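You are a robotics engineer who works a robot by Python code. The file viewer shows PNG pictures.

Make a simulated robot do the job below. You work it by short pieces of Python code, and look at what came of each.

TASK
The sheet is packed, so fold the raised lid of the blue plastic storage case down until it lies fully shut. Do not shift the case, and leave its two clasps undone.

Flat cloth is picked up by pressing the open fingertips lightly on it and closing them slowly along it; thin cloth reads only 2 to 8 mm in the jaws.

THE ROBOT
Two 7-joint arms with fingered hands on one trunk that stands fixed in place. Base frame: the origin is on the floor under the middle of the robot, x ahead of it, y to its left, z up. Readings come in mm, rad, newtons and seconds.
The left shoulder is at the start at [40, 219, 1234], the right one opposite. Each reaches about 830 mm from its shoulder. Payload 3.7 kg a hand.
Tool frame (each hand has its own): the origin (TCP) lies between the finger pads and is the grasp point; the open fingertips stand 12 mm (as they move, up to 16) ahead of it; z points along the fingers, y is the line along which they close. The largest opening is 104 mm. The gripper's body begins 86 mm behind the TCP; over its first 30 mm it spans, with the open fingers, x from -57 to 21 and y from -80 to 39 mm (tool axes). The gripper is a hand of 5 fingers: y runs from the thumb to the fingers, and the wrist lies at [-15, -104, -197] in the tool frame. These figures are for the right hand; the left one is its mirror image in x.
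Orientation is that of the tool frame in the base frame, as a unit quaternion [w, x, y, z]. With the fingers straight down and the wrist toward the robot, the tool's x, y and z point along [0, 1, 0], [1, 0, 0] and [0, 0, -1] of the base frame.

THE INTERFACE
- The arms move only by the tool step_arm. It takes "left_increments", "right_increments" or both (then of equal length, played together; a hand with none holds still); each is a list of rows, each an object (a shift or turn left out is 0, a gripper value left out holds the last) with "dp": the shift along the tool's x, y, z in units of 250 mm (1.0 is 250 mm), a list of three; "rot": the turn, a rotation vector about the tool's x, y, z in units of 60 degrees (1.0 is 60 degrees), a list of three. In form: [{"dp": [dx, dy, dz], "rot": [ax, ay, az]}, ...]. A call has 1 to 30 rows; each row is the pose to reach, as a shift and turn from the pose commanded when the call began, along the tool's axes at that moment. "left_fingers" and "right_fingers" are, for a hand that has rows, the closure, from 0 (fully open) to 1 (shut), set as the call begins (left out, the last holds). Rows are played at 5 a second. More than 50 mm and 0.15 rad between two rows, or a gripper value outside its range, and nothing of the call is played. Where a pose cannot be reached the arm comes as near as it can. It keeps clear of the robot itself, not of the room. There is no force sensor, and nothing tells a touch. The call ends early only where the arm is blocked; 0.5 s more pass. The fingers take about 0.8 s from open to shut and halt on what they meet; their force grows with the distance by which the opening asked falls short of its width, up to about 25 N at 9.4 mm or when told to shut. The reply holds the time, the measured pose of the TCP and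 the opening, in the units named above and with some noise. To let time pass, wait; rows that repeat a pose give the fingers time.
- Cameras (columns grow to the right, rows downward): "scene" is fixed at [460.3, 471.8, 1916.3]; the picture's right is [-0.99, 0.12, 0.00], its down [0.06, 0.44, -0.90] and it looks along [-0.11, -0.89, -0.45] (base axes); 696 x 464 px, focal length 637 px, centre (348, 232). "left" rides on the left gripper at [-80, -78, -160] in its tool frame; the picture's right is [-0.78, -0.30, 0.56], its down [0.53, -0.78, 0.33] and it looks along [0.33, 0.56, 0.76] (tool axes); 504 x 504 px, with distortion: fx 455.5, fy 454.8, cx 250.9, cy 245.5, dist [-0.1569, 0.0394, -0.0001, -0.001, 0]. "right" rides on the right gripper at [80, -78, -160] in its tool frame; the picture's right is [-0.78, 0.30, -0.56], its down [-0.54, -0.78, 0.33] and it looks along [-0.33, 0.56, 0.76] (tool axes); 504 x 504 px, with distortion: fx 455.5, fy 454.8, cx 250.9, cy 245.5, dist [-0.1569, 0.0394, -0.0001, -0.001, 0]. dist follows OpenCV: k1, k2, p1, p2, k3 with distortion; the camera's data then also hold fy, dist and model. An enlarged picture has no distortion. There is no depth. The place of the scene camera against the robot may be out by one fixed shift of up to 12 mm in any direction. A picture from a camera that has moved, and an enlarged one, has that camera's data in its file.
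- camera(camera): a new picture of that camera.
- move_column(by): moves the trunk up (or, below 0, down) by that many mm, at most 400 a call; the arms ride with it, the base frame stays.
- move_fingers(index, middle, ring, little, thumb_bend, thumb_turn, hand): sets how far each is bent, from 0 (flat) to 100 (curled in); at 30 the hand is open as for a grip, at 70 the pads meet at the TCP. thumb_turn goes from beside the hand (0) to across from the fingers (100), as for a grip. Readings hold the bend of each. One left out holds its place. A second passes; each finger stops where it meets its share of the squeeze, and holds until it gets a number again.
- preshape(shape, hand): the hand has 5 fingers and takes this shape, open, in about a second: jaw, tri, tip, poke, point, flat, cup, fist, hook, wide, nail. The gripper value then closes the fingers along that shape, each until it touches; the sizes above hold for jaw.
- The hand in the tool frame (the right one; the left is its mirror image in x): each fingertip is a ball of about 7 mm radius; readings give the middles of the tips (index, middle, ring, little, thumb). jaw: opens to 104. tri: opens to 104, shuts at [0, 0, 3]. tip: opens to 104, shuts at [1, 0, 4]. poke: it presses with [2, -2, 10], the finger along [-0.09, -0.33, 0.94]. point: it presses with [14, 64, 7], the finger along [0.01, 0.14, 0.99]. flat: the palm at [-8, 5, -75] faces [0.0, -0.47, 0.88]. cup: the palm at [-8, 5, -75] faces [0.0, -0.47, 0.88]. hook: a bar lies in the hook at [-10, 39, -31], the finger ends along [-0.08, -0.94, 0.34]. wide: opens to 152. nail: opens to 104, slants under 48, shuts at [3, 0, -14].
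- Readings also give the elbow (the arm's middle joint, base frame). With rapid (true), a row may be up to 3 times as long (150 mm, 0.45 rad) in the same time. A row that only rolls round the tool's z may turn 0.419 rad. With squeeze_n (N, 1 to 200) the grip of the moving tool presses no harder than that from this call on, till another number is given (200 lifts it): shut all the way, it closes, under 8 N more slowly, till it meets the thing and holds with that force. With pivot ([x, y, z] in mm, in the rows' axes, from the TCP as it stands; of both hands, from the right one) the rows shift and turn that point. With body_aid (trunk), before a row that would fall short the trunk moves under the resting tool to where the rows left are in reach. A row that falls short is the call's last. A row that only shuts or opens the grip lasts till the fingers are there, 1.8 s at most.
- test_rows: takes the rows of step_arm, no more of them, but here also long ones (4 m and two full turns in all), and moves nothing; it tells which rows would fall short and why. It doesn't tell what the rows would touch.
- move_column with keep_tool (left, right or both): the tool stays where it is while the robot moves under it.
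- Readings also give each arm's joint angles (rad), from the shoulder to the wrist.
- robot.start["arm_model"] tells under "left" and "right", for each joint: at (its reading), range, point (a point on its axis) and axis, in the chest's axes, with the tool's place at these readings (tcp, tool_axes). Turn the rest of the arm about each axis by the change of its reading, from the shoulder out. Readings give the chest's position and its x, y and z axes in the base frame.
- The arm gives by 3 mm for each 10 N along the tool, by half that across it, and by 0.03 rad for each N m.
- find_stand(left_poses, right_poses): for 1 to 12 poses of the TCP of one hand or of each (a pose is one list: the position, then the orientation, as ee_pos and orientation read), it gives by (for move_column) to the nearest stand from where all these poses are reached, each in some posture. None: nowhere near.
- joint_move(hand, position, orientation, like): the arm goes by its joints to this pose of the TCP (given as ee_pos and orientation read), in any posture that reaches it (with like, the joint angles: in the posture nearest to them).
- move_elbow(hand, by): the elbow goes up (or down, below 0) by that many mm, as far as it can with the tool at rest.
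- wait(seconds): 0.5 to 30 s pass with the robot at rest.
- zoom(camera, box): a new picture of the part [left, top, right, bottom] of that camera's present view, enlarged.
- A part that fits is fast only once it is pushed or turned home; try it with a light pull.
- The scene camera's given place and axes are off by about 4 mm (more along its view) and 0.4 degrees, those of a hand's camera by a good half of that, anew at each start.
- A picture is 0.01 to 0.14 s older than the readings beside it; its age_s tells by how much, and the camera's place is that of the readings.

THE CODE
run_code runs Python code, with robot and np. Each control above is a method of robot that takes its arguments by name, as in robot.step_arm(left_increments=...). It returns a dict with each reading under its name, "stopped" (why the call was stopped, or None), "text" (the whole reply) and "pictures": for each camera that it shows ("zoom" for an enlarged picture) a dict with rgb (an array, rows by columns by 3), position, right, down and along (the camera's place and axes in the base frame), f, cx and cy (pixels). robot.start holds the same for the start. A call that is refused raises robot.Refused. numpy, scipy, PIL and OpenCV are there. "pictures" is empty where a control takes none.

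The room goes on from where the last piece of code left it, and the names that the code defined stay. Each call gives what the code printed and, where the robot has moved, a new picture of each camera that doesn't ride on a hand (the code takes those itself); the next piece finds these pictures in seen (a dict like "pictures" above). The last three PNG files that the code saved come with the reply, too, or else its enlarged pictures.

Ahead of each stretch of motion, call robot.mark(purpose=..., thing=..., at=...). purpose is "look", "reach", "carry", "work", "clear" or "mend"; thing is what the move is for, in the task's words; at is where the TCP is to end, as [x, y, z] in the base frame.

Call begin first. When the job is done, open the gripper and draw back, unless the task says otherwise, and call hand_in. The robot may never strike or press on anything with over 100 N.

Request:
begin()

```text
The code runs in /workdir/runs/start0.
time: 0.0
left_ee_pos: [294.3, -7.8, 1557.9]
left_orientation: [-0.001, 0.708, 0.706, 0.0]
left_gripper_width: 103.6
left_shape: jaw
left_bend: [30.0, 30.0, 30.0, 30.0, 30.0, 97.0]
left_fingertips: [[-6.3, 58.4, 2.9], [10.9, 59.3, 4.5], [28.0, 59.4, -0.3], [43.2, 56.8, -19.0], [0.2, -58.6, 1.5]]
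left_joint angles: [2.873, -0.009, -1.6, 0.752, -1.065, 2.011, -2.276]
left_elbow: [126.2, 195.8, 1540.3]
right_ee_pos: [238.7, -271.6, 1558.4]
right_orientation: [-0.001, 0.708, 0.706, 0.001]
right_gripper_width: 103.3
right_shape: jaw
right_bend: [30.0, 30.0, 30.0, 30.0, 30.0, 97.0]
right_fingertips: [[5.2, 57.6, 2.8], [-10.7, 59.1, 4.9], [-28.6, 58.9, 0.3], [-42.9, 57.3, -19.0], [0.0, -58.9, 2.4]]
right_joint angles: [0.099, 2.532, 1.025, 1.147, 2.262, -2.007, 0.463]
right_elbow: [22.9, -391.3, 1502.5]
trunk travel left (down, up): [-471.0, 0.0]
chest position: [-0.3, -1.5, 1233.2]
chest axes: [[1.0, -0.0004, -0.0003], [0.0004, 1.0, 0.0014], [0.0003, -0.0014, 1.0]]
at 0 s; pictures: scene
```

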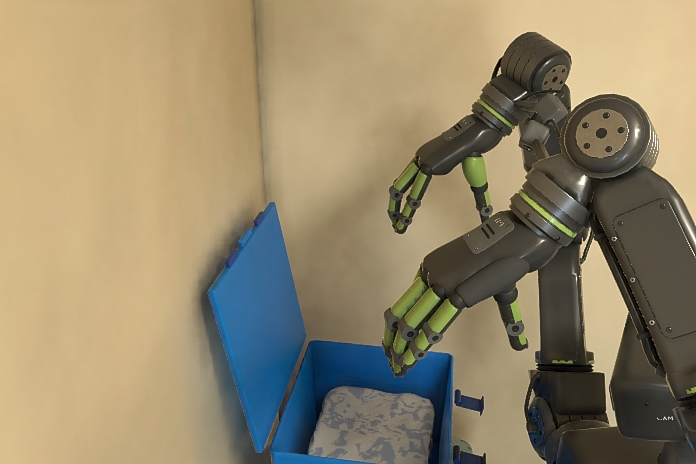

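```python
from PIL import Image
print(robot.start.keys())
print(robot.start['arm_model'])
pics={}
for c in ['scene','left','right']:
    r=robot.camera(camera=c)
    p=r['pictures'][c]; pics[c]=p
    print(c,{k:v for k,v in p.items() if k!='rgb'})
    Image.fromarray(p['rgb']).resize((p['rgb'].shape[1]*2,p['rgb'].shape[0]*2),Image.LANCZOS).save(f'{c}0.png')
```

```text
dict_keys(['stopped', 'text', 'time', 'left_ee_pos', 'left_orientation', 'left_gripper_width', 'left_shape', 'left_bend', 'left_fingertips', 'left_joint angles', 'left_elbow', 'right_ee_pos', 'right_orientation', 'right_gripper_width', 'right_shape', 'right_bend', 'right_fingertips', 'right_joint angles', 'right_elbow', 'trunk travel left (down, up)', 'chest position', 'chest axes', 'pictures', 'arm_model'])
{'left': {'at': [2.87351, -0.00803, -1.60082, 0.75311, -1.065, 2.00975, -2.27556], 'range': [[-1.15192, 2.96706], [-0.40143, 2.56563], [-2.56563, 2.56563], [0.03491, 2.51327], [-2.86234, 2.86234], [-2.00713, 2.00713], [-3.00197, 3.00197]], 'point': [[39.6, 152.3, 0.4], [39.6, 220.8, 0.3], [64.8, 220.2, 92.1], [124.1, 198.7, 305.9], [147.1, 148.7, 384.3], [189.2, 11.7, 522.4], [222.4, 11.6, 478.6]], 'axis': [[0.0, -1.0, 0.0014], [-0.9644, 0.0004, 0.2646], [-0.2646, 0.0066, -0.9643], [0.964, 0.0297, -0.2643], [-0.2114, 0.6884, -0.6938], [0.6083, 0.6484, 0.4579], [-0.6027, 0.0018, 0.798]], 'slides': [False, False, False, False, False, False, False], 'tcp': [293.9, -3.7, 325.3], 'tool_axes': [[0.0005, 1.0, -0.0019], [1.0, -0.0005, 0.0011], [0.0011, -0.0019, -1.0]]}, 'right': {'at': [0.09948, 2.53195, 1.02503, 1.14738, 2.2616, -2.0073, 0.46269], 'range': [[-1.15192, 2.96706], [-0.40143, 2.56563], [-2.56563, 2.56563], [0.03491, 2.51327], [-2.86234, 2.86234], [-2.00713, 2.00713], [-3.00197, 3.00197]], 'point':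 [[39.6, -148.9, 0.8], [39.6, -217.4, 0.9], [31.9, -271.8, 78.6], [23.1, -384.7, 270.7], [54.5, -362.9, 358.5], [132.7, -282.4, 522.9], [165.9, -282.4, 479.0]], 'axis': [[0.0, -1.0, 0.0014], [-0.995, -0.0001, -0.0997], [-0.0817, -0.5714, 0.8166], [-0.8801, 0.4258, 0.2099], [0.3928, 0.4047, 0.8258], [0.3553, -0.895, 0.2696], [0.6027, -0.0012, -0.798]], 'slides': [False, False, False, False, False, False, False], 'tcp': [237.4, -267.6, 325.8], 'tool_axes': [[0.001, 1.0, -0.0007], [1.0, -0.001, 0.0011], [0.0011, -0.0007, -1.0]]}}
scene {'position': array([ 460.3,  471.8, 1916.3]), 'right': array([-0.9923,  0.1237,  0.    ]), 'down': array([ 0.0552,  0.4426, -0.895 ]), 'along': array([-0.1107, -0.8881, -0.446 ]), 'f': 637.4, 'cx': 348.0, 'cy': 232.0, 'age_s': 0.102}
left {'position': array([ 217.2,  -88.9, 1717.7]), 'right': array([-0.2977, -0.7749, -0.5575]), 'down': array([-0.7763,  0.5363, -0.3311]), 'along': array([ 0.5556,  0.3343, -0.7613]), 'f': 455.5, 'cx': 250.9, 'cy': 245.5, 'fy': 454.8, 'dist': array([-1.569e-01,  3.940e-02, -1.000e-04, -1.000e-03,  0.000e+00]), 'model': 'radial', 'age_s': 0.048}
right {'position': array([ 159.4, -190.3, 1718.2]), 'right': array([ 0.2965, -0.7771,  0.5552]), 'down': array([-0.7775, -0.5341, -0.3321]), 'along': array([ 0.5546, -0.3332, -0.7624]), 'f': 455.5, 'cx': 250.9, 'cy': 245.5, 'fy': 454.8, 'dist': array([-1.569e-01,  3.940e-02, -1.000e-04, -1.000e-03,  0.000e+00]), 'model': 'radial', 'age_s': 0.025}
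at 0 s; pictures: scene0.png, left0.png, right0.png
```

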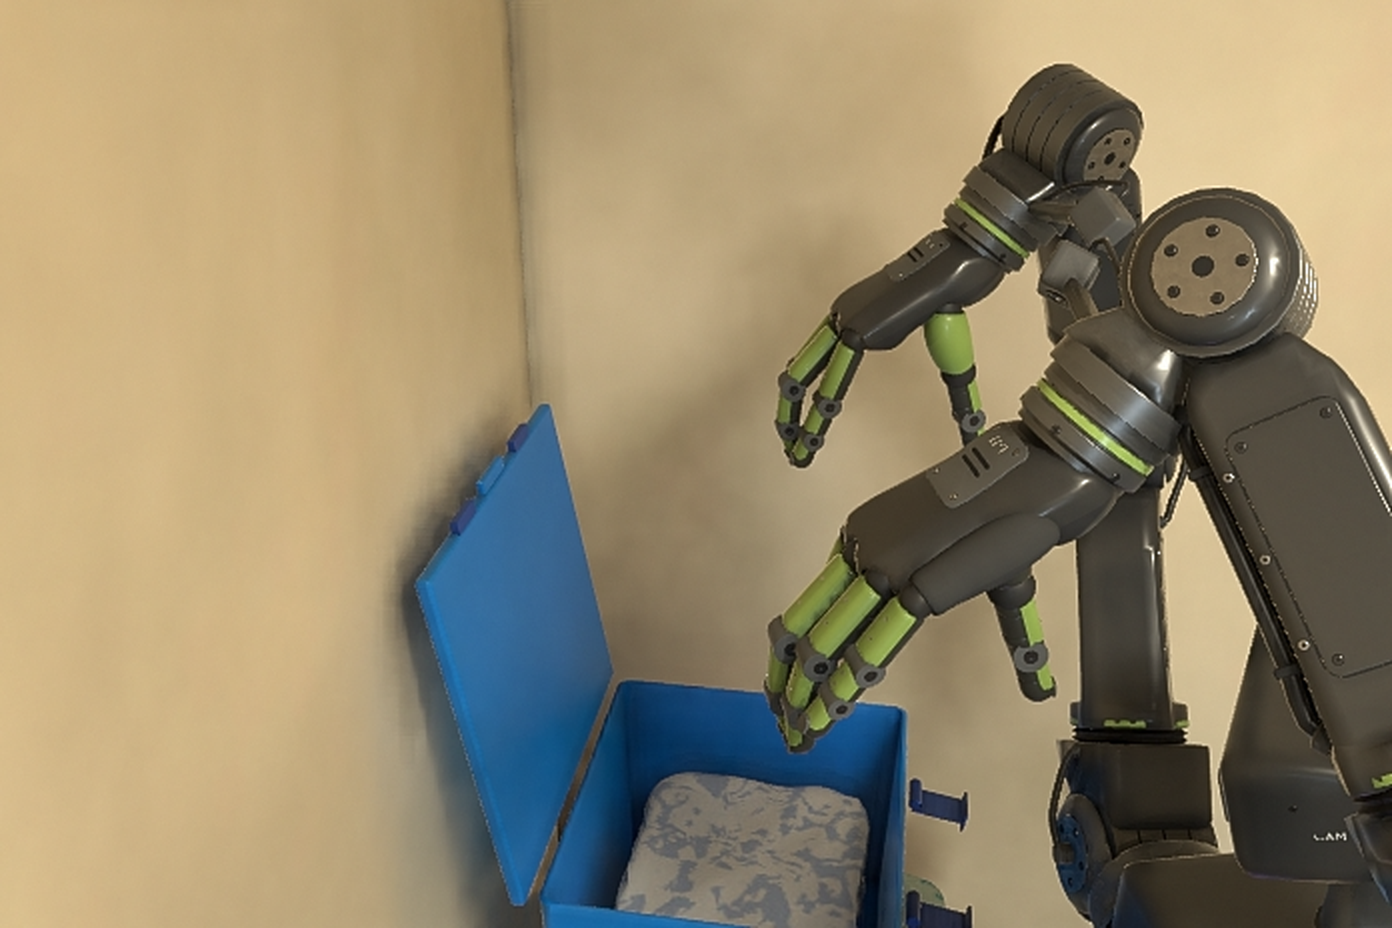

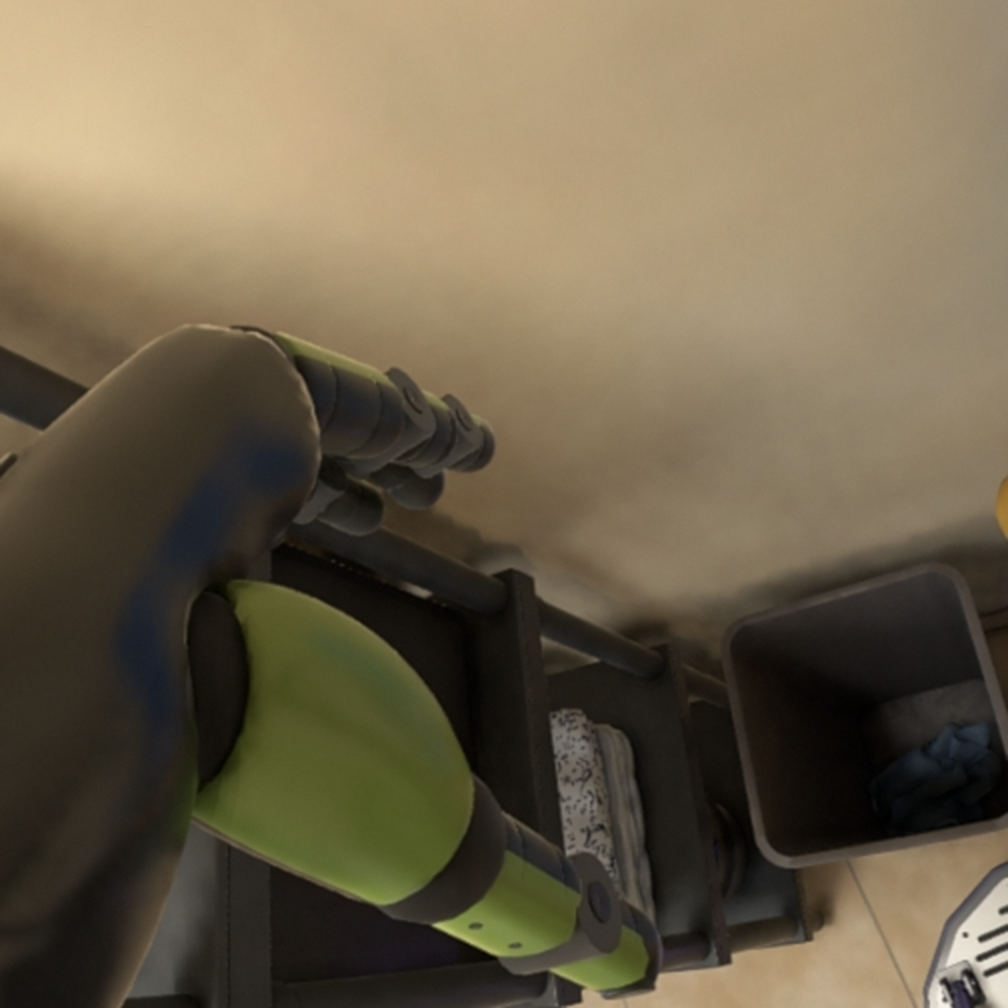

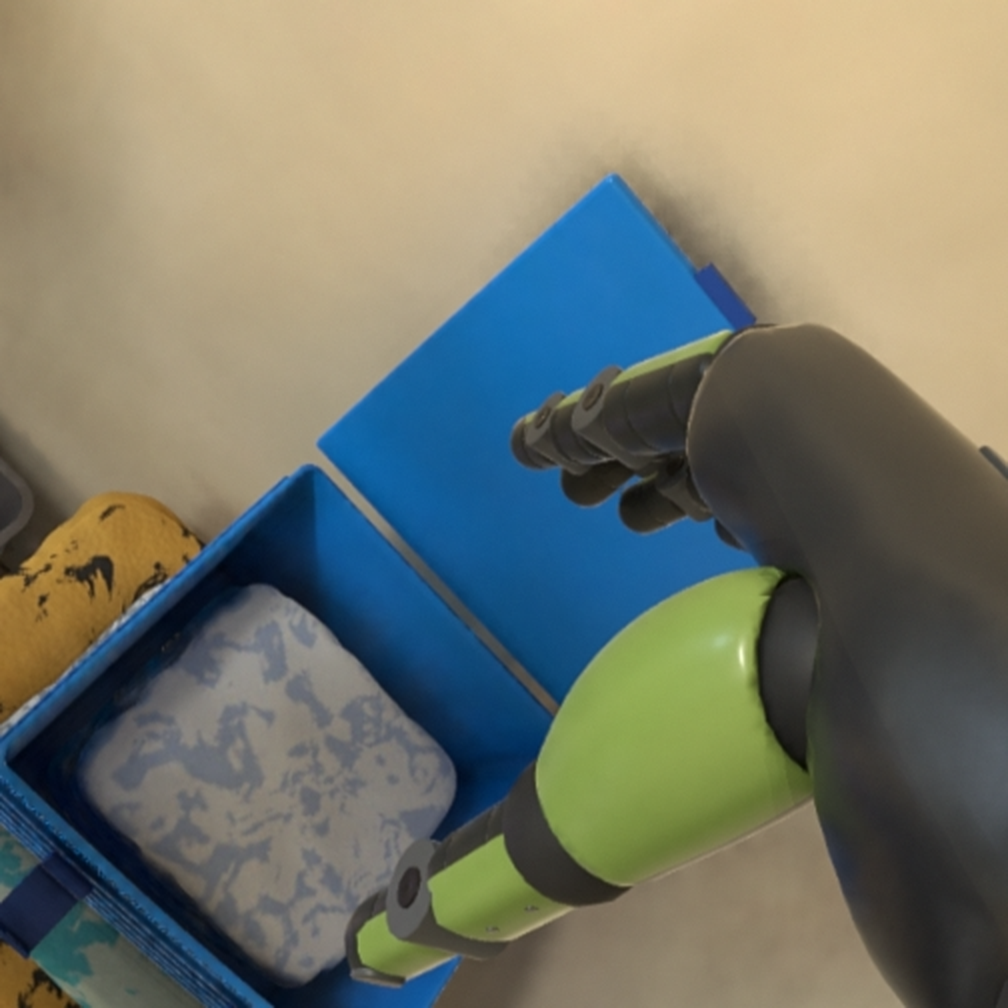

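```python
Z={}
def zoom(c,box,name):
    r=robot.zoom(camera=c,box=box); p=r['pictures']['zoom']; Z[name]=p
    print(name,p['rgb'].shape,{k:v for k,v in p.items() if k!='rgb'})
    Image.fromarray(p['rgb']).save(name+'.png'); return p
zoom('scene',[190,190,320,320],'s_top')
zoom('scene',[220,324,360,464],'s_hinge')
zoom('scene',[380,324,520,464],'s_front')
```

```text
s_top (464, 696, 3) {'position': array([ 460.3,  471.8, 1916.3]), 'right': array([-0.9923,  0.1237,  0.    ]), 'down': array([ 0.0552,  0.4426, -0.895 ]), 'along': array([-0.1107, -0.8881, -0.446 ]), 'f': 2275.1, 'cx': 679.9, 'cy': 149.9, 'age_s': 0.102}
s_hinge (464, 696, 3) {'position': array([ 460.3,  471.8, 1916.3]), 'right': array([-0.9923,  0.1237,  0.    ]), 'down': array([ 0.0552,  0.4426, -0.895 ]), 'along': array([-0.1107, -0.8881, -0.446 ]), 'f': 2112.6, 'cx': 540.2, 'cy': -304.9, 'age_s': 0.102}
s_front (464, 696, 3) {'position': array([ 460.3,  471.8, 1916.3]), 'right': array([-0.9923,  0.1237,  0.    ]), 'down': array([ 0.0552,  0.4426, -0.895 ]), 'along': array([-0.1107, -0.8881, -0.446 ]), 'f': 2112.6, 'cx': 9.9, 'cy': -304.9, 'age_s': 0.102}
at 0 s; pictures: s_top.png, s_hinge.png, s_front.png
```

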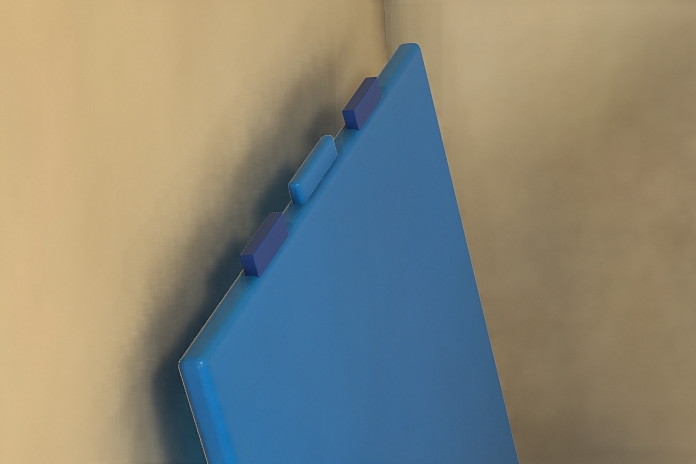

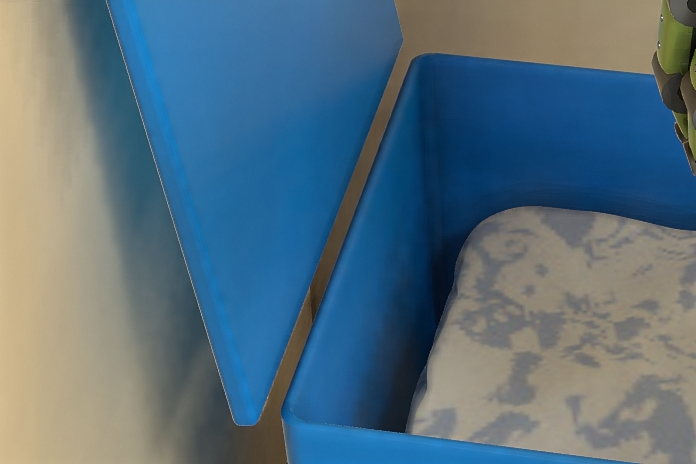

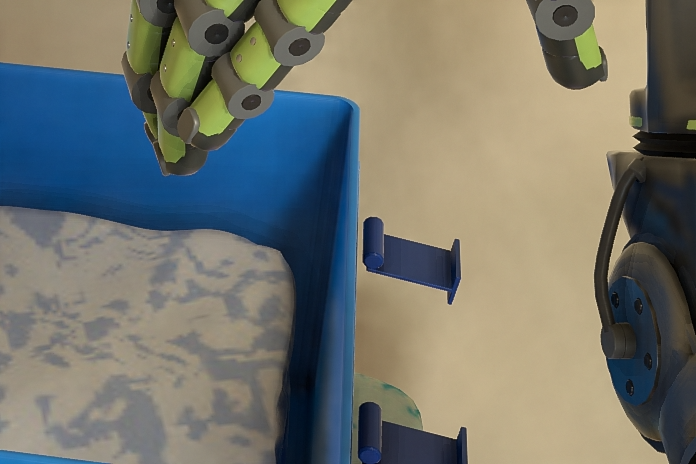

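```python
zoom('right',[260,60,400,200],'r_top')
zoom('right',[110,170,250,310],'r_hinge')
zoom('right',[0,344,160,504],'r_front')
```

```text
r_top (504, 504, 3) {'position': array([ 159.4, -190.3, 1718.2]), 'right': array([ 0.2965, -0.7771,  0.5552]), 'down': array([-0.7775, -0.5341, -0.3321]), 'along': array([ 0.5546, -0.3332, -0.7624]), 'f': 1543.5, 'cx': -27.9, 'cy': 658.5, 'age_s': 0.025}
r_hinge (504, 504, 3) {'position': array([ 159.4, -190.3, 1718.2]), 'right': array([ 0.2965, -0.7771,  0.5552]), 'down': array([-0.7775, -0.5341, -0.3321]), 'along': array([ 0.5546, -0.3332, -0.7624]), 'f': 1608.0, 'cx': 506.8, 'cy': 271.8, 'age_s': 0.025}
r_front (504, 504, 3) {'position': array([ 159.4, -190.3, 1718.2]), 'right': array([ 0.2965, -0.7771,  0.5552]), 'down': array([-0.7775, -0.5341, -0.3321]), 'along': array([ 0.5546, -0.3332, -0.7624]), 'f': 1231.8, 'cx': 751.0, 'cy': -270.4, 'age_s': 0.025}
at 0 s; pictures: r_top.png, r_hinge.png, r_front.png
```

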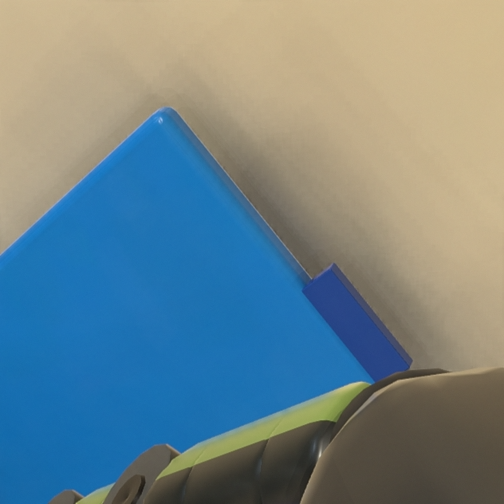

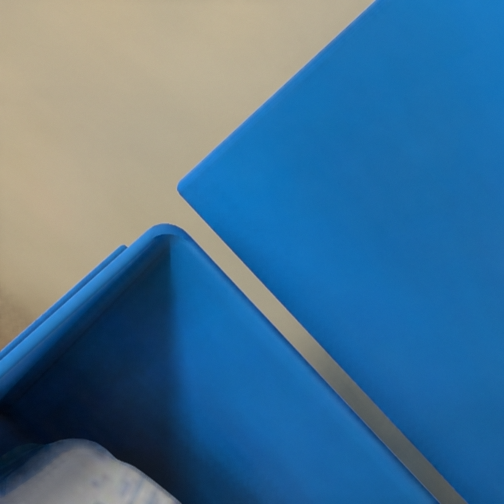

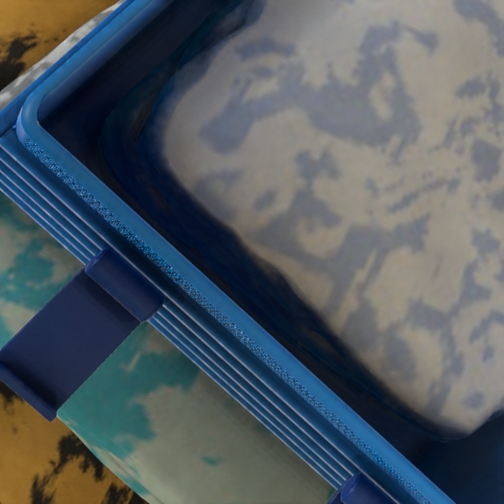

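```python
import cv2
def ray(p,u,v):
    if 'dist' in p and p.get('dist') is not None:
        K=np.array([[p['f'],0,p['cx']],[0,p.get('fy',p['f']),p['cy']],[0,0,1]])
        x,y=cv2.undistortPoints(np.array([[[u,v]]],float),K,np.array(p['dist']))[0,0]
    else:
        x,y=(u-p['cx'])/p['f'],(v-p['cy'])/p['f']
    d=p['right']*x+p['down']*y+p['along']; return np.array(p['position'],float),d/np.linalg.norm(d)
def tri(*rs):
    A=np.zeros((3,3));b=np.zeros(3)
    for o,d in rs:
        M=np.eye(3)-np.outer(d,d);A+=M;b+=M@o
    X=np.linalg.solve(A,b)
    return X.round(1),[round(float(np.linalg.norm(np.cross(X-o,d))),1) for o,d in rs]
def proj(p,X):
    X=np.atleast_2d(X)-p['position']
    c=np.stack([X@p['right'],X@p['down'],X@p['along']],1)
    x,y=c[:,0]/c[:,2],c[:,1]/c[:,2]
    if 'dist' in p:
        k1,k2,p1,p2,k3=p['dist'];r2=x*x+y*y;k=1+k1*r2+k2*r2*r2
        x,y=x*k+2*p1*x*y+p2*(r2+2*x*x),y*k+p1*(r2+2*y*y)+2*p2*x*y
    return np.stack([x*p['f']+p['cx'],y*p.get('fy',p['f'])+p['cy']],1)
def onplane(r,n,c):
    o,d=r;n=np.array(n,float);return o+d*((c-n@o)/(n@d))
print('lid top-left inner',tri(ray(Z['s_top'],200,364),ray(Z['r_top'],161,118)))
print('lid bottom-left inner',tri(ray(Z['s_hinge'],256,422),ray(Z['r_hinge'],180,187)))
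print('box back-left',tri(ray(Z['s_hinge'],286,414),ray(Z['r_hinge'],163,228)))
print('catch left end top inner',tri(ray(Z['s_top'],253,255),ray(Z['r_top'],333,265)))
print('catch left end base inner',tri(ray(Z['s_top'],258,276),ray(Z['r_top'],303,291)))
print('clasp left cyl left end',tri(ray(Z['s_front'],370,455),ray(Z['r_front'],97,260)))
print('clasp right cyl left end',tri(ray(Z['s_front'],374,261),ray(Z['r_front'],347,486)))
```

```text
lid top-left inner (array([ 553.2, -299.4, 1451. ]), [3.2, 3.2])
lid bottom-left inner (array([ 504.1, -284.2, 1161.5]), [2.7, 2.7])
box back-left (array([ 488.2, -288.1, 1158.4]), [0.2, 0.2])
catch left end top inner (array([ 534.6, -362.2, 1464.1]), [3.8, 3.8])
catch left end base inner (array([ 533.2, -363. , 1452.6]), [2.8, 2.8])
clasp left cyl left end (array([ 190.1, -265.5, 1116.7]), [0.6, 0.6])
clasp right cyl left end (array([ 148.4, -403.8, 1114.1]), [0.5, 0.5])
at 0 s; pictures: none, as the robot has not moved
```

```python
zr=1158.4
BL=onplane(ray(Z['s_hinge'],283,416),[0,0,1],zr)
BR=onplane(ray(Z['s_hinge'],417,55),[0,0,1],zr)
FR=onplane(ray(Z['s_front'],358,99),[0,0,1],zr)
FL=onplane(ray(Z['r_front'],12,118),[0,0,1],zr)
BL2=onplane(ray(Z['r_hinge'],165,220),[0,0,1],zr)
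for n,v in zip('BL BR FR FL BL2'.split(),[BL,BR,FR,FL,BL2]):print(n,v.round(1))
for a,b in [(BL,BR),(BR,FR),(FR,FL),(FL,BL),(FL,BL2)]:
    d=b-a;print(np.linalg.norm(d).round(1),np.degrees(np.arctan2(d[1],d[0])).round(1))
for nm,(u,v) in dict(TRin=(417,44),TLin=(200,364),TLout=(179,364)).items():
    print(nm,onplane(ray(Z['s_top'],u,v),[0,0,1],1451).round(1))
for nm,(u,v) in dict(tabL=(294,184),tabR=(327,137)).items():
    print(nm,onplane(ray(Z['s_top'],u,v),[0,0,1],1466).round(1))
print('lid bottom right',onplane(ray(Z['s_hinge'],403,41),[0,0,1],1161.5))
print('lid bottom left out',onplane(ray(Z['s_hinge'],233,423),[0,0,1],1159))
zoom('scene',[195,240,265,310],'s_top2')
zoom('scene',[225,195,295,265],'s_top3')
```

```text
BL [ 489.5 -286.8 1158.4]
BR [ 405.3 -566.5 1158.4]
FR [ 136.5 -490.  1158.4]
FL [ 220.8 -206.8 1158.4]
BL2 [ 491.9 -287.4 1158.4]
292.1 -106.8
279.5 164.1
295.4 73.4
280.4 -16.6
282.9 -16.5
TRin [ 461.9 -590.4 1451. ]
TLin [ 551.4 -293.9 1451. ]
TLout [ 559.4 -294.9 1451. ]
tabL [ 517.6 -412.7 1466. ]
tabR [ 504.1 -457.3 1466. ]
lid bottom right [ 412.88979658 -577.41675316 1161.5       ]
lid bottom left out [ 513.1168925  -284.71216932 1159.        ]
s_top2 (464, 696, 3) {'position': array([ 460.3,  471.8, 1916.3]), 'right': array([-0.9923,  0.1237,  0.    ]), 'down': array([ 0.0552,  0.4426, -0.895 ]), 'along': array([-0.1107, -0.8881, -0.446 ]), 'f': 4225.1, 'cx': 1130.2, 'cy': -53.0, 'age_s': 0.102}
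s_top3 (464, 696, 3) {'position': array([ 460.3,  471.8, 1916.3]), 'right': array([-0.9923,  0.1237,  0.    ]), 'down': array([ 0.0552,  0.4426, -0.895 ]), 'along': array([-0.1107, -0.8881, -0.446 ]), 'f': 4225.1, 'cx': 931.3, 'cy': 245.3, 'age_s': 0.102}
at 0 s; pictures: s_top2.png, s_top3.png
```

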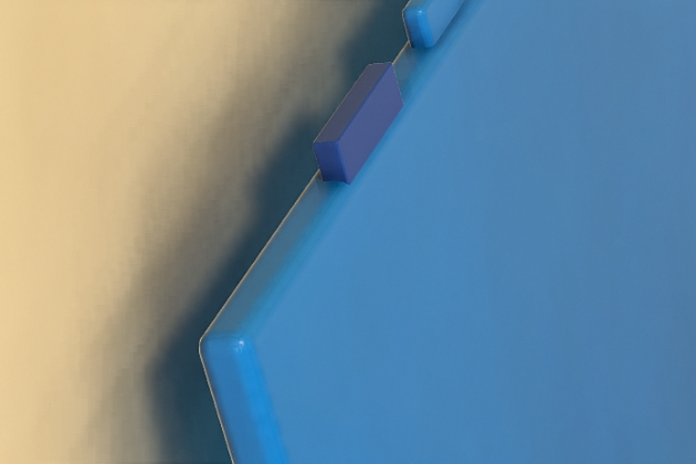

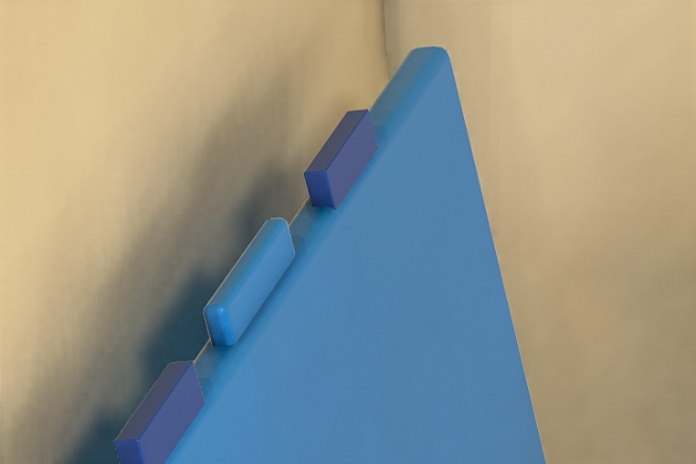

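```python
for c in ['left','right']:
    im=pics[c]['rgb'].astype(float)/255
    Image.fromarray((255*im**0.55).astype(np.uint8)).resize((1260,1260),Image.LANCZOS).save(c+'_g.png')
p=zoom('left',[220,220,504,504],'l_z')
Image.fromarray((255*(p['rgb']/255.)**0.55).astype(np.uint8)).resize((1008,1008),Image.LANCZOS).save('l_z.png')
```

```text
l_z (504, 504, 3) {'position': array([ 217.2,  -88.9, 1717.7]), 'right': array([-0.2977, -0.7749, -0.5575]), 'down': array([-0.7763,  0.5363, -0.3311]), 'along': array([ 0.5556,  0.3343, -0.7613]), 'f': 729.8, 'cx': 52.3, 'cy': 43.0, 'age_s': 0.048}
at 0 s; pictures: left_g.png, right_g.png, l_z.png
```

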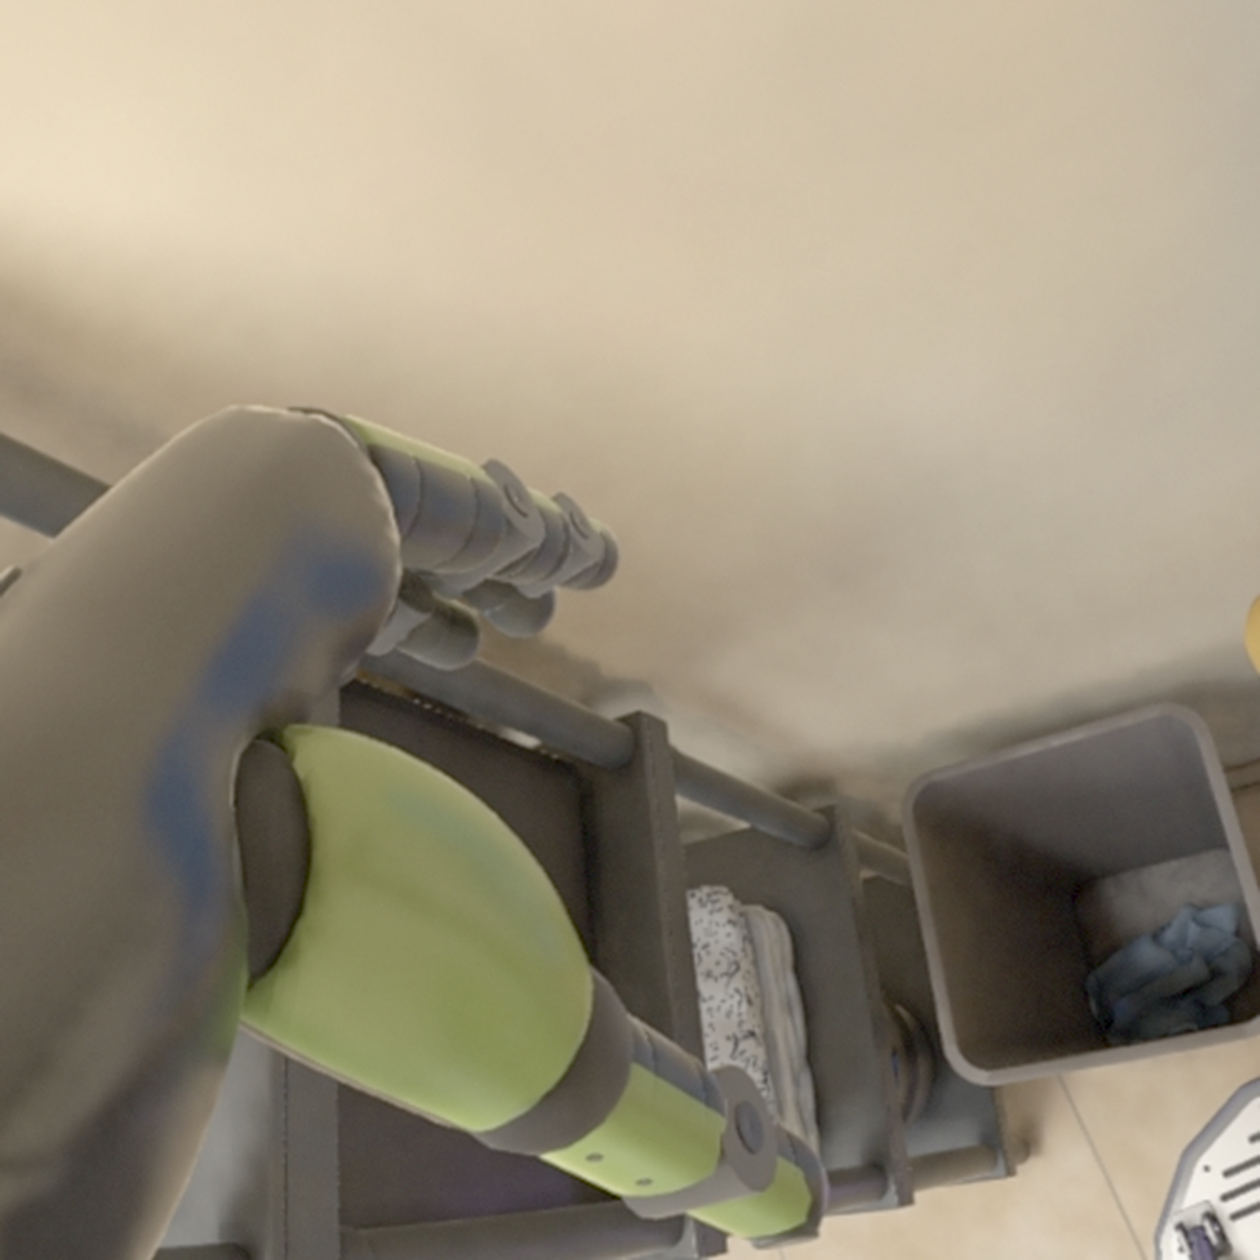

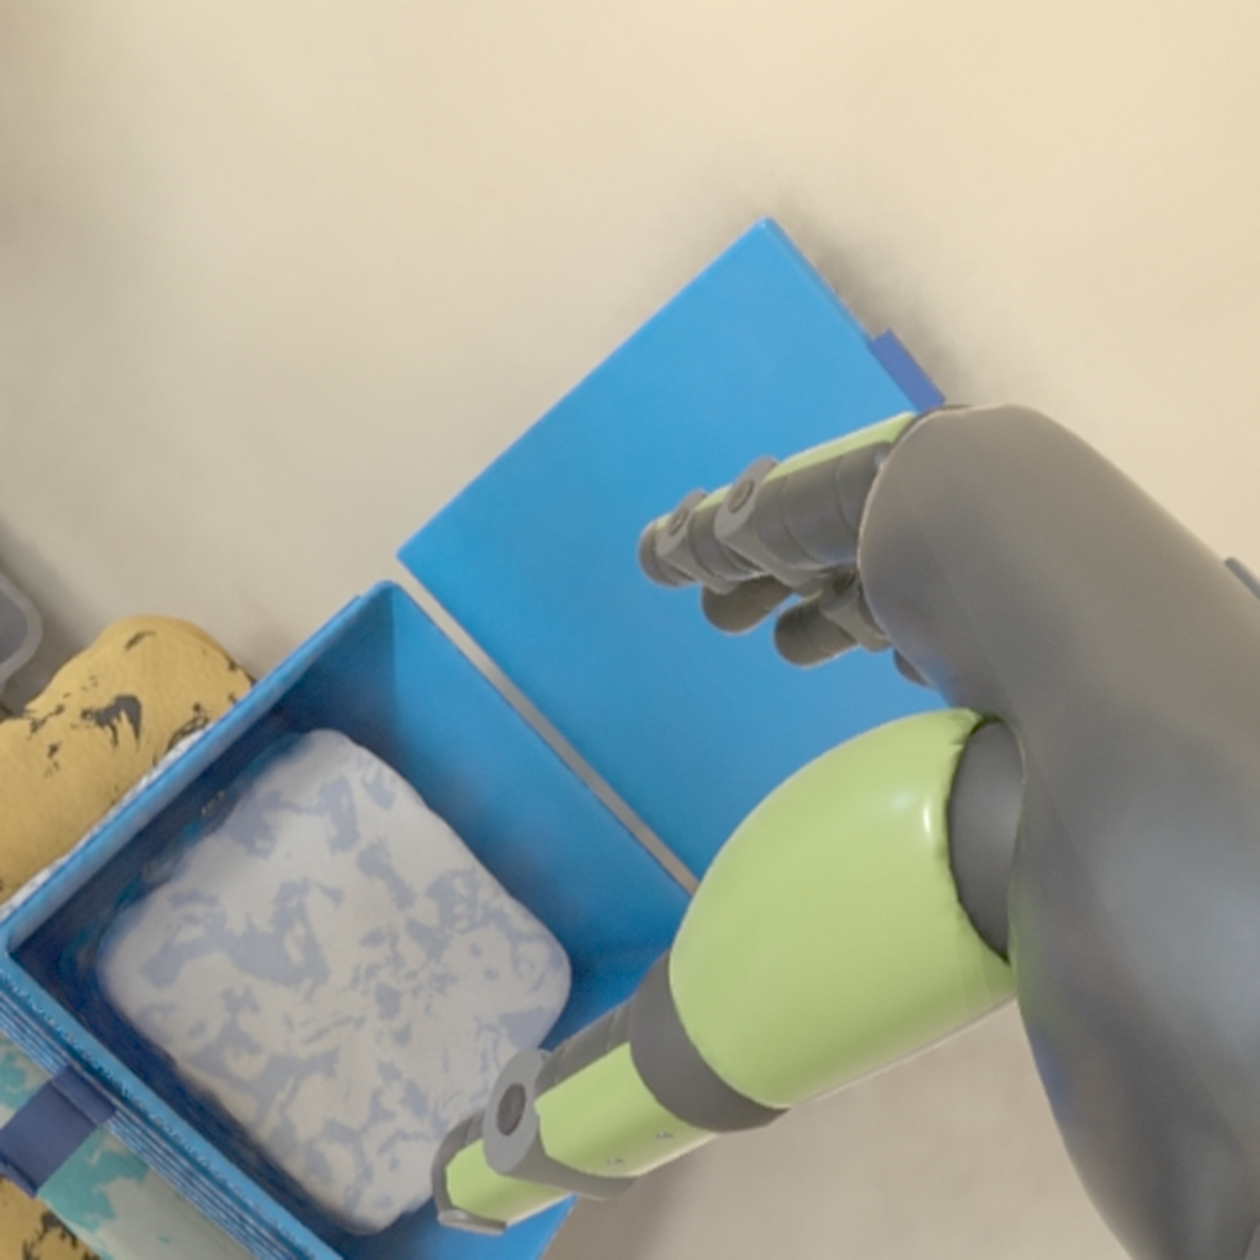

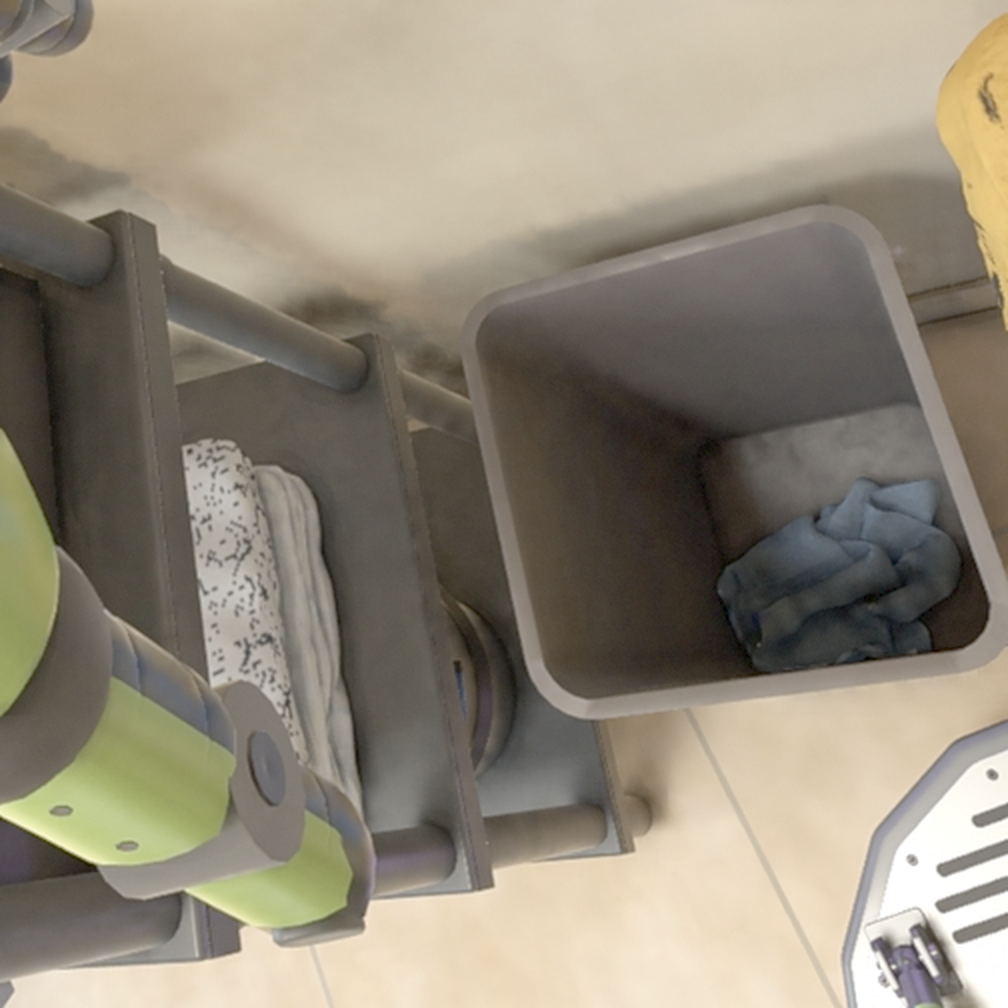

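```python
p=Z['l_z']
for nm,(u,v) in dict(sk1=(920,324),sk2=(998,308),foot=(638,817),tile1=(690,712),tile2=(830,1000)).items():
    print(nm,onplane(ray(p,u/2,v/2),[0,0,1],0).round(0))
ft=onplane(ray(p,638/2,817/2),[0,0,1],0)
for nm,(u,v) in dict(fpost1=(600,828),fpost2=(445,857),fpost3=(165,925),rpost2=(355,362),rpost3=(100,252),c1=(633,850),c2=(492,885),c3=(240,950),rc2=(378,335),rc3=(150,222)).items():
    print(nm,onplane(ray(p,u/2,v/2),[0,1,0],ft[1]).round(0))
for nm,(u,v) in dict(rposttop=(0,478),c4=(338,1000),fposttop=(150,1260)).items():
    print(nm,onplane(ray(pics['left'],u/2.5,v/2.5),[0,1,0],ft[1]).round(0))
print('yellow', tri(ray(p,945/2,90/2),ray(pics['right'],135/2.5,620/2.5)))
print('bin', tri(ray(p,850/2,215/2),ray(pics['right'],30/2.5,610/2.5)))
for v in [0,100,200]:
    print(onplane(ray(pics['scene'],254+v*0.058,v),[1,0,0],620).round(0))
```

```text
sk1 [ 618. -106.    0.]
sk2 [ 598. -176.    0.]
foot [305. 397.   0.]
tile1 [375. 298.   0.]
tile2 [109. 304.   0.]
fpost1 [302. 397. 138.]
fpost2 [302. 397. 533.]
fpost3 [294. 397. 942.]
rpost2 [791. 397. 243.]
rpost3 [789. 397. 744.]
c1 [277. 397.  68.]
c2 [277. 397. 463.]
c3 [275. 397. 873.]
rc2 [853. 397. 122.]
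rc3 [856. 397. 626.]
rposttop [ 777.  397. 1448.]
c4 [ 460.  397. 1227.]
fposttop [ 319.  397. 1377.]
yellow (array([ 540.4, -182.1,  799. ]), [0.8, 0.8])
bin (array([ 527.5, -102.2,  723.7]), [0.7, 0.7])
[   620. -10493.    681.]
[   620. -10017.   -826.]
[  620. -9518. -2409.]
at 0 s; pictures: none, as the robot has not moved
```

```python
ang=np.radians(-16.6); bv=np.array([np.cos(ang),np.sin(ang),0]); lv=np.array([-np.sin(ang),np.cos(ang),0]); up=np.array([0,0,1.])
O=np.array([447.7,-426.8,0])
def C(X): X=np.array(X)-O; return np.array([X@bv,X@lv,X[2]]).round(1)
def W(b,l,z): return O+b*bv+l*lv+z*up
for nm,(u,v),z in [('c2',(492,885),463),('rc2',(378,335),463),('c3',(240,950),873),('rc3',(150,222),873),('rc3b',(122,212),890),('foot',(638,817),0)]:
    X=onplane(ray(p,u/2,v/2),[0,0,1],z);print(nm,X.round(0),C(X))
for nm,(u,v),z in [('bin1',(500,290),724),('bin2',(800,208),724),('bin3',(600,718),724),('bin4',(960,672),724)]:
    X=onplane(ray(p,u/2,v/2),[0,0,1],z);print(nm,X.round(0),C(X))
def enh(p,name,lo,hi,s=2):
    g=cv2.GaussianBlur(p['rgb'][...,0].astype(np.float32),(0,0),1.5)
    g=np.clip((g-lo)/(hi-lo),0,1)
    Image.fromarray((255*g).astype(np.uint8)).resize((g.shape[1]*s,g.shape[0]*s)).save(name)
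q=zoom('left',[455,270,504,330],'l_sk')
Image.fromarray(np.clip(q['rgb']*3.0,0,255).astype(np.uint8)).resize((1008,1008)).save('l_sk.png')
enh(Z['r_top'],'e1.png',110,200); enh(Z['s_top'],'e2.png',40,200)
```

```text
c2 [277. 397. 463.] [-399.3  740.5  463. ]
rc2 [717. 293. 463.] [ 52.5 766.7 463. ]
c3 [275. 397. 873.] [-401.2  739.6  873. ]
rc3 [712. 287. 873.] [ 49.2 759.4 873. ]
rc3b [721. 297. 890.] [ 55.3 771.8 890. ]
foot [305. 397.   0.] [-371.7  748.5    0. ]
bin1 [597. 118. 724.] [-12.4 564.5 724. ]
bin2 [546. -80. 724.] [ -5.1 360.9 724. ]
bin3 [325. 187. 724.] [-293.1  552.9  724. ]
bin4 [274. -11. 724.] [-285.5  348.6  724. ]
l_sk (504, 504, 3) {'position': array([ 217.2,  -88.9, 1717.7]), 'right': array([-0.2977, -0.7749, -0.5575]), 'down': array([-0.7763,  0.5363, -0.3311]), 'along': array([ 0.5556,  0.3343, -0.7613]), 'f': 3577.2, 'cx': -1631.1, 'cy': -199.8, 'age_s': 0.048}
at 0 s; pictures: l_sk.png, e1.png, e2.png
```

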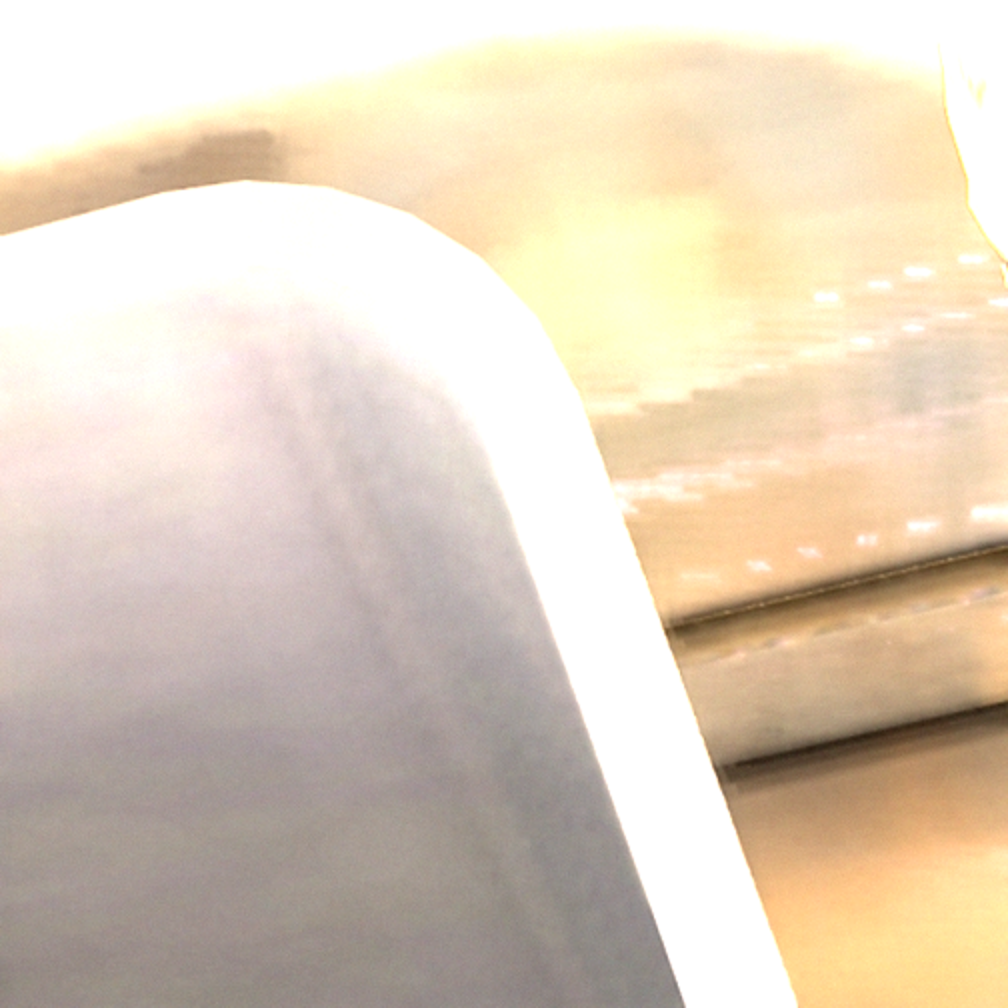

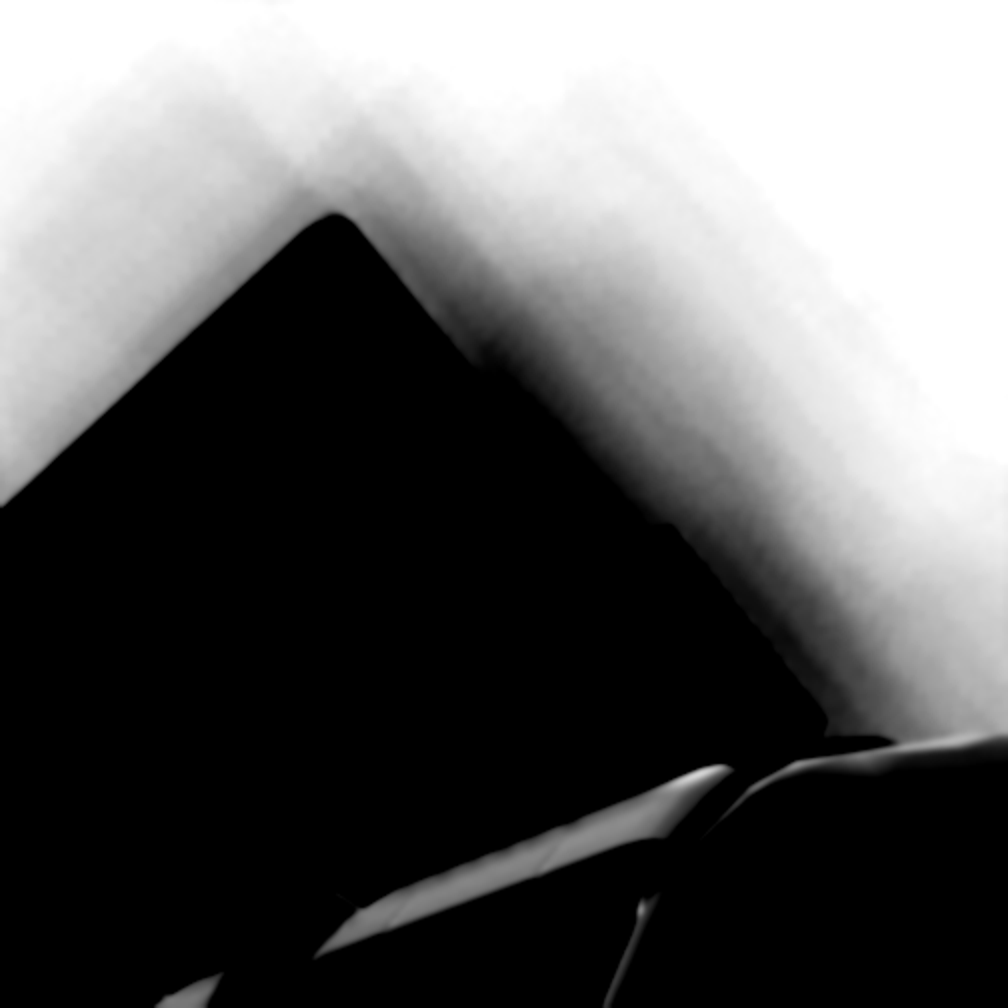

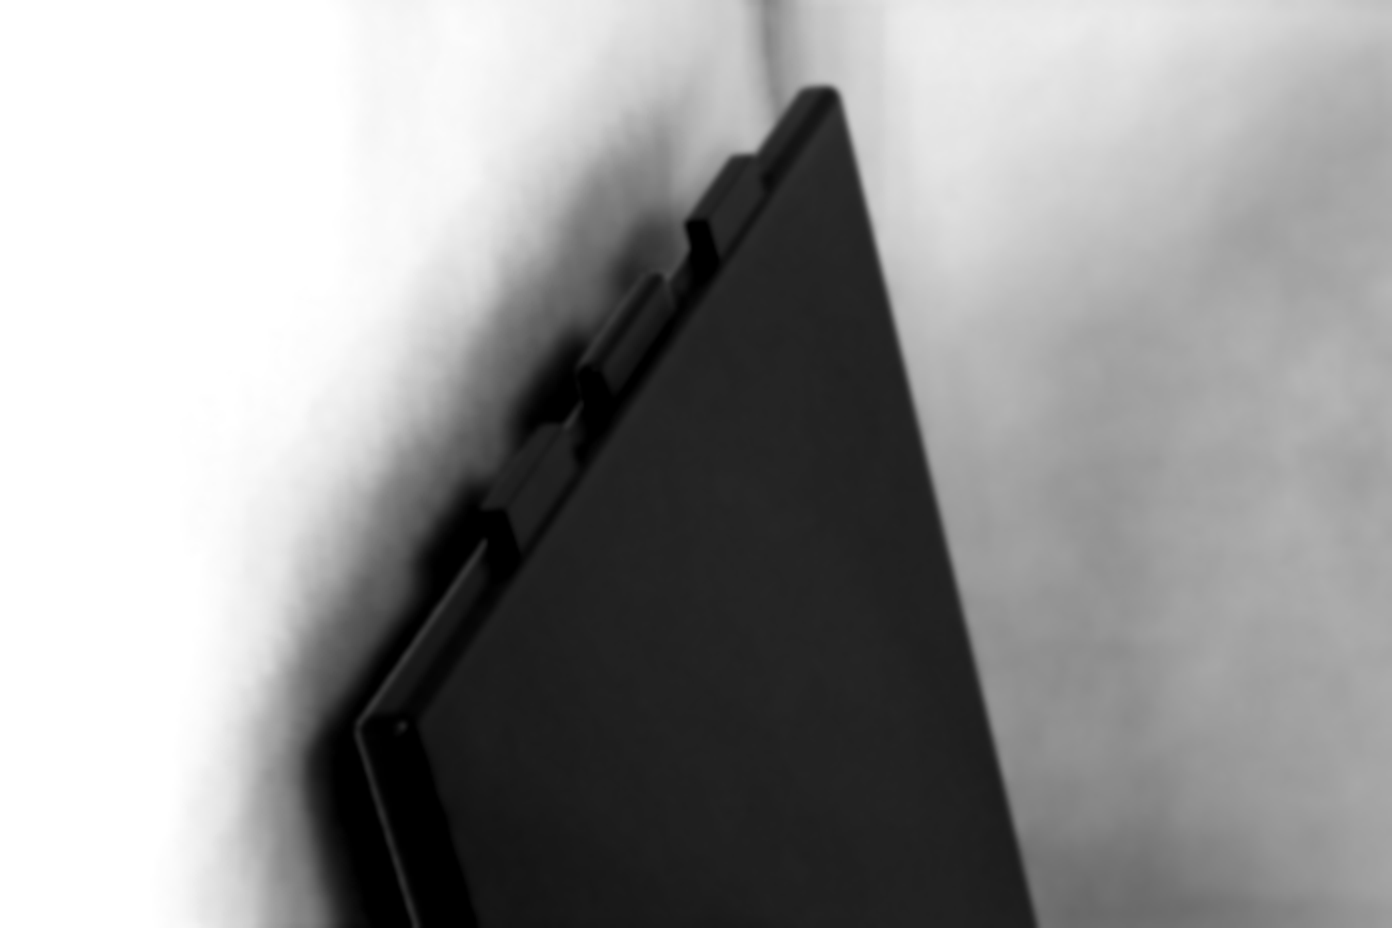

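```python
q=Z['l_sk']
for nm,(u,v) in dict(f1=(735,775),f2=(1005,710)).items():
    X=onplane(ray(q,u/2,v/2),[0,0,1],0);print(nm,X.round(0),C(X))
bw=C(X)[0]
for nm,(u,v) in dict(t1=(685,667),t2=(1005,592)).items():
    X=onplane(ray(q,u/2,v/2),bv,bw+O@bv);print(nm,X.round(0),C(X))
zs=X[2]
for nm,(u,v) in dict(w1=(670,631),w2=(1005,546)).items():
    X=onplane(ray(q,u/2,v/2),[0,0,1],zs);print(nm,X.round(0),C(X))
# shadow corner
print('lid outer corner',C(onplane(ray(Z['s_top'],179,364),lv,152+O@lv)))
for l_ in (152,140,130): print('shadow corner',C(onplane(ray(Z['s_top'],155,378),lv,l_+O@lv)))
# right hand index joints in tool frame
from scipy.spatial.transform import Rotation as Rot
def Rq(q): return Rot.from_quat([q[1],q[2],q[3],q[0]]).as_matrix()
def qR(R): x,y,z,w=Rot.from_matrix(R).as_quat(); return [float(w),float(x),float(y),float(z)]
st=robot.start
Rr=Rq(st['right_orientation']);Pr=np.array(st['right_ee_pos'])
for nm,(u,v) in dict(PIP=(597,395),DIP=(545,417),tIP=(408,887)).items():
    X=onplane(ray(pics['right'],u/2,v/2),Rr[:,0],Pr@Rr[:,0]+(15 if nm!='tIP' else 10));print(nm,(Rr.T@(X-Pr)).round(1))
zoom('scene',[370,130,470,240],'s_rh')
zoom('scene',[370,240,550,390],'s_lh')
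```

```text
f1 [ 616. -105.    0.] [ 69.6 356.5   0. ]
f2 [ 604. -156.    0.] [ 72.1 304.1   0. ]
t1 [ 618. -108.   92.] [ 72.1 354.   91.9]
t2 [ 601. -165.  100.] [ 72.1 294.8 100.2]
w1 [ 623. -110.  100.] [ 77.8 354.1 100.2]
w2 [ 609. -170.  100.] [ 81.  292.2 100.2]
lid outer corner [  72.2  152.  1446.8]
shadow corner [  82.8  152.  1439.3]
shadow corner [  88.3  140.  1431.3]
shadow corner [  92.9  130.  1424.6]
PIP [ 15.   44.8 -35.5]
DIP [ 15.   49.3 -15.4]
tIP [ 10.  -54.1 -19. ]
s_rh (464, 696, 3) {'position': array([ 460.3,  471.8, 1916.3]), 'right': array([-0.9923,  0.1237,  0.    ]), 'down': array([ 0.0552,  0.4426, -0.895 ]), 'along': array([-0.1107, -0.8881, -0.446 ]), 'f': 2688.7, 'cx': 44.3, 'cy': 430.3, 'age_s': 0.102}
s_lh (464, 696, 3) {'position': array([ 460.3,  471.8, 1916.3]), 'right': array([-0.9923,  0.1237,  0.    ]), 'down': array([ 0.0552,  0.4426, -0.895 ]), 'along': array([-0.1107, -0.8881, -0.446 ]), 'f': 1971.7, 'cx': 1.5, 'cy': -24.7, 'age_s': 0.102}
at 0 s; pictures: s_rh.png, s_lh.png
```

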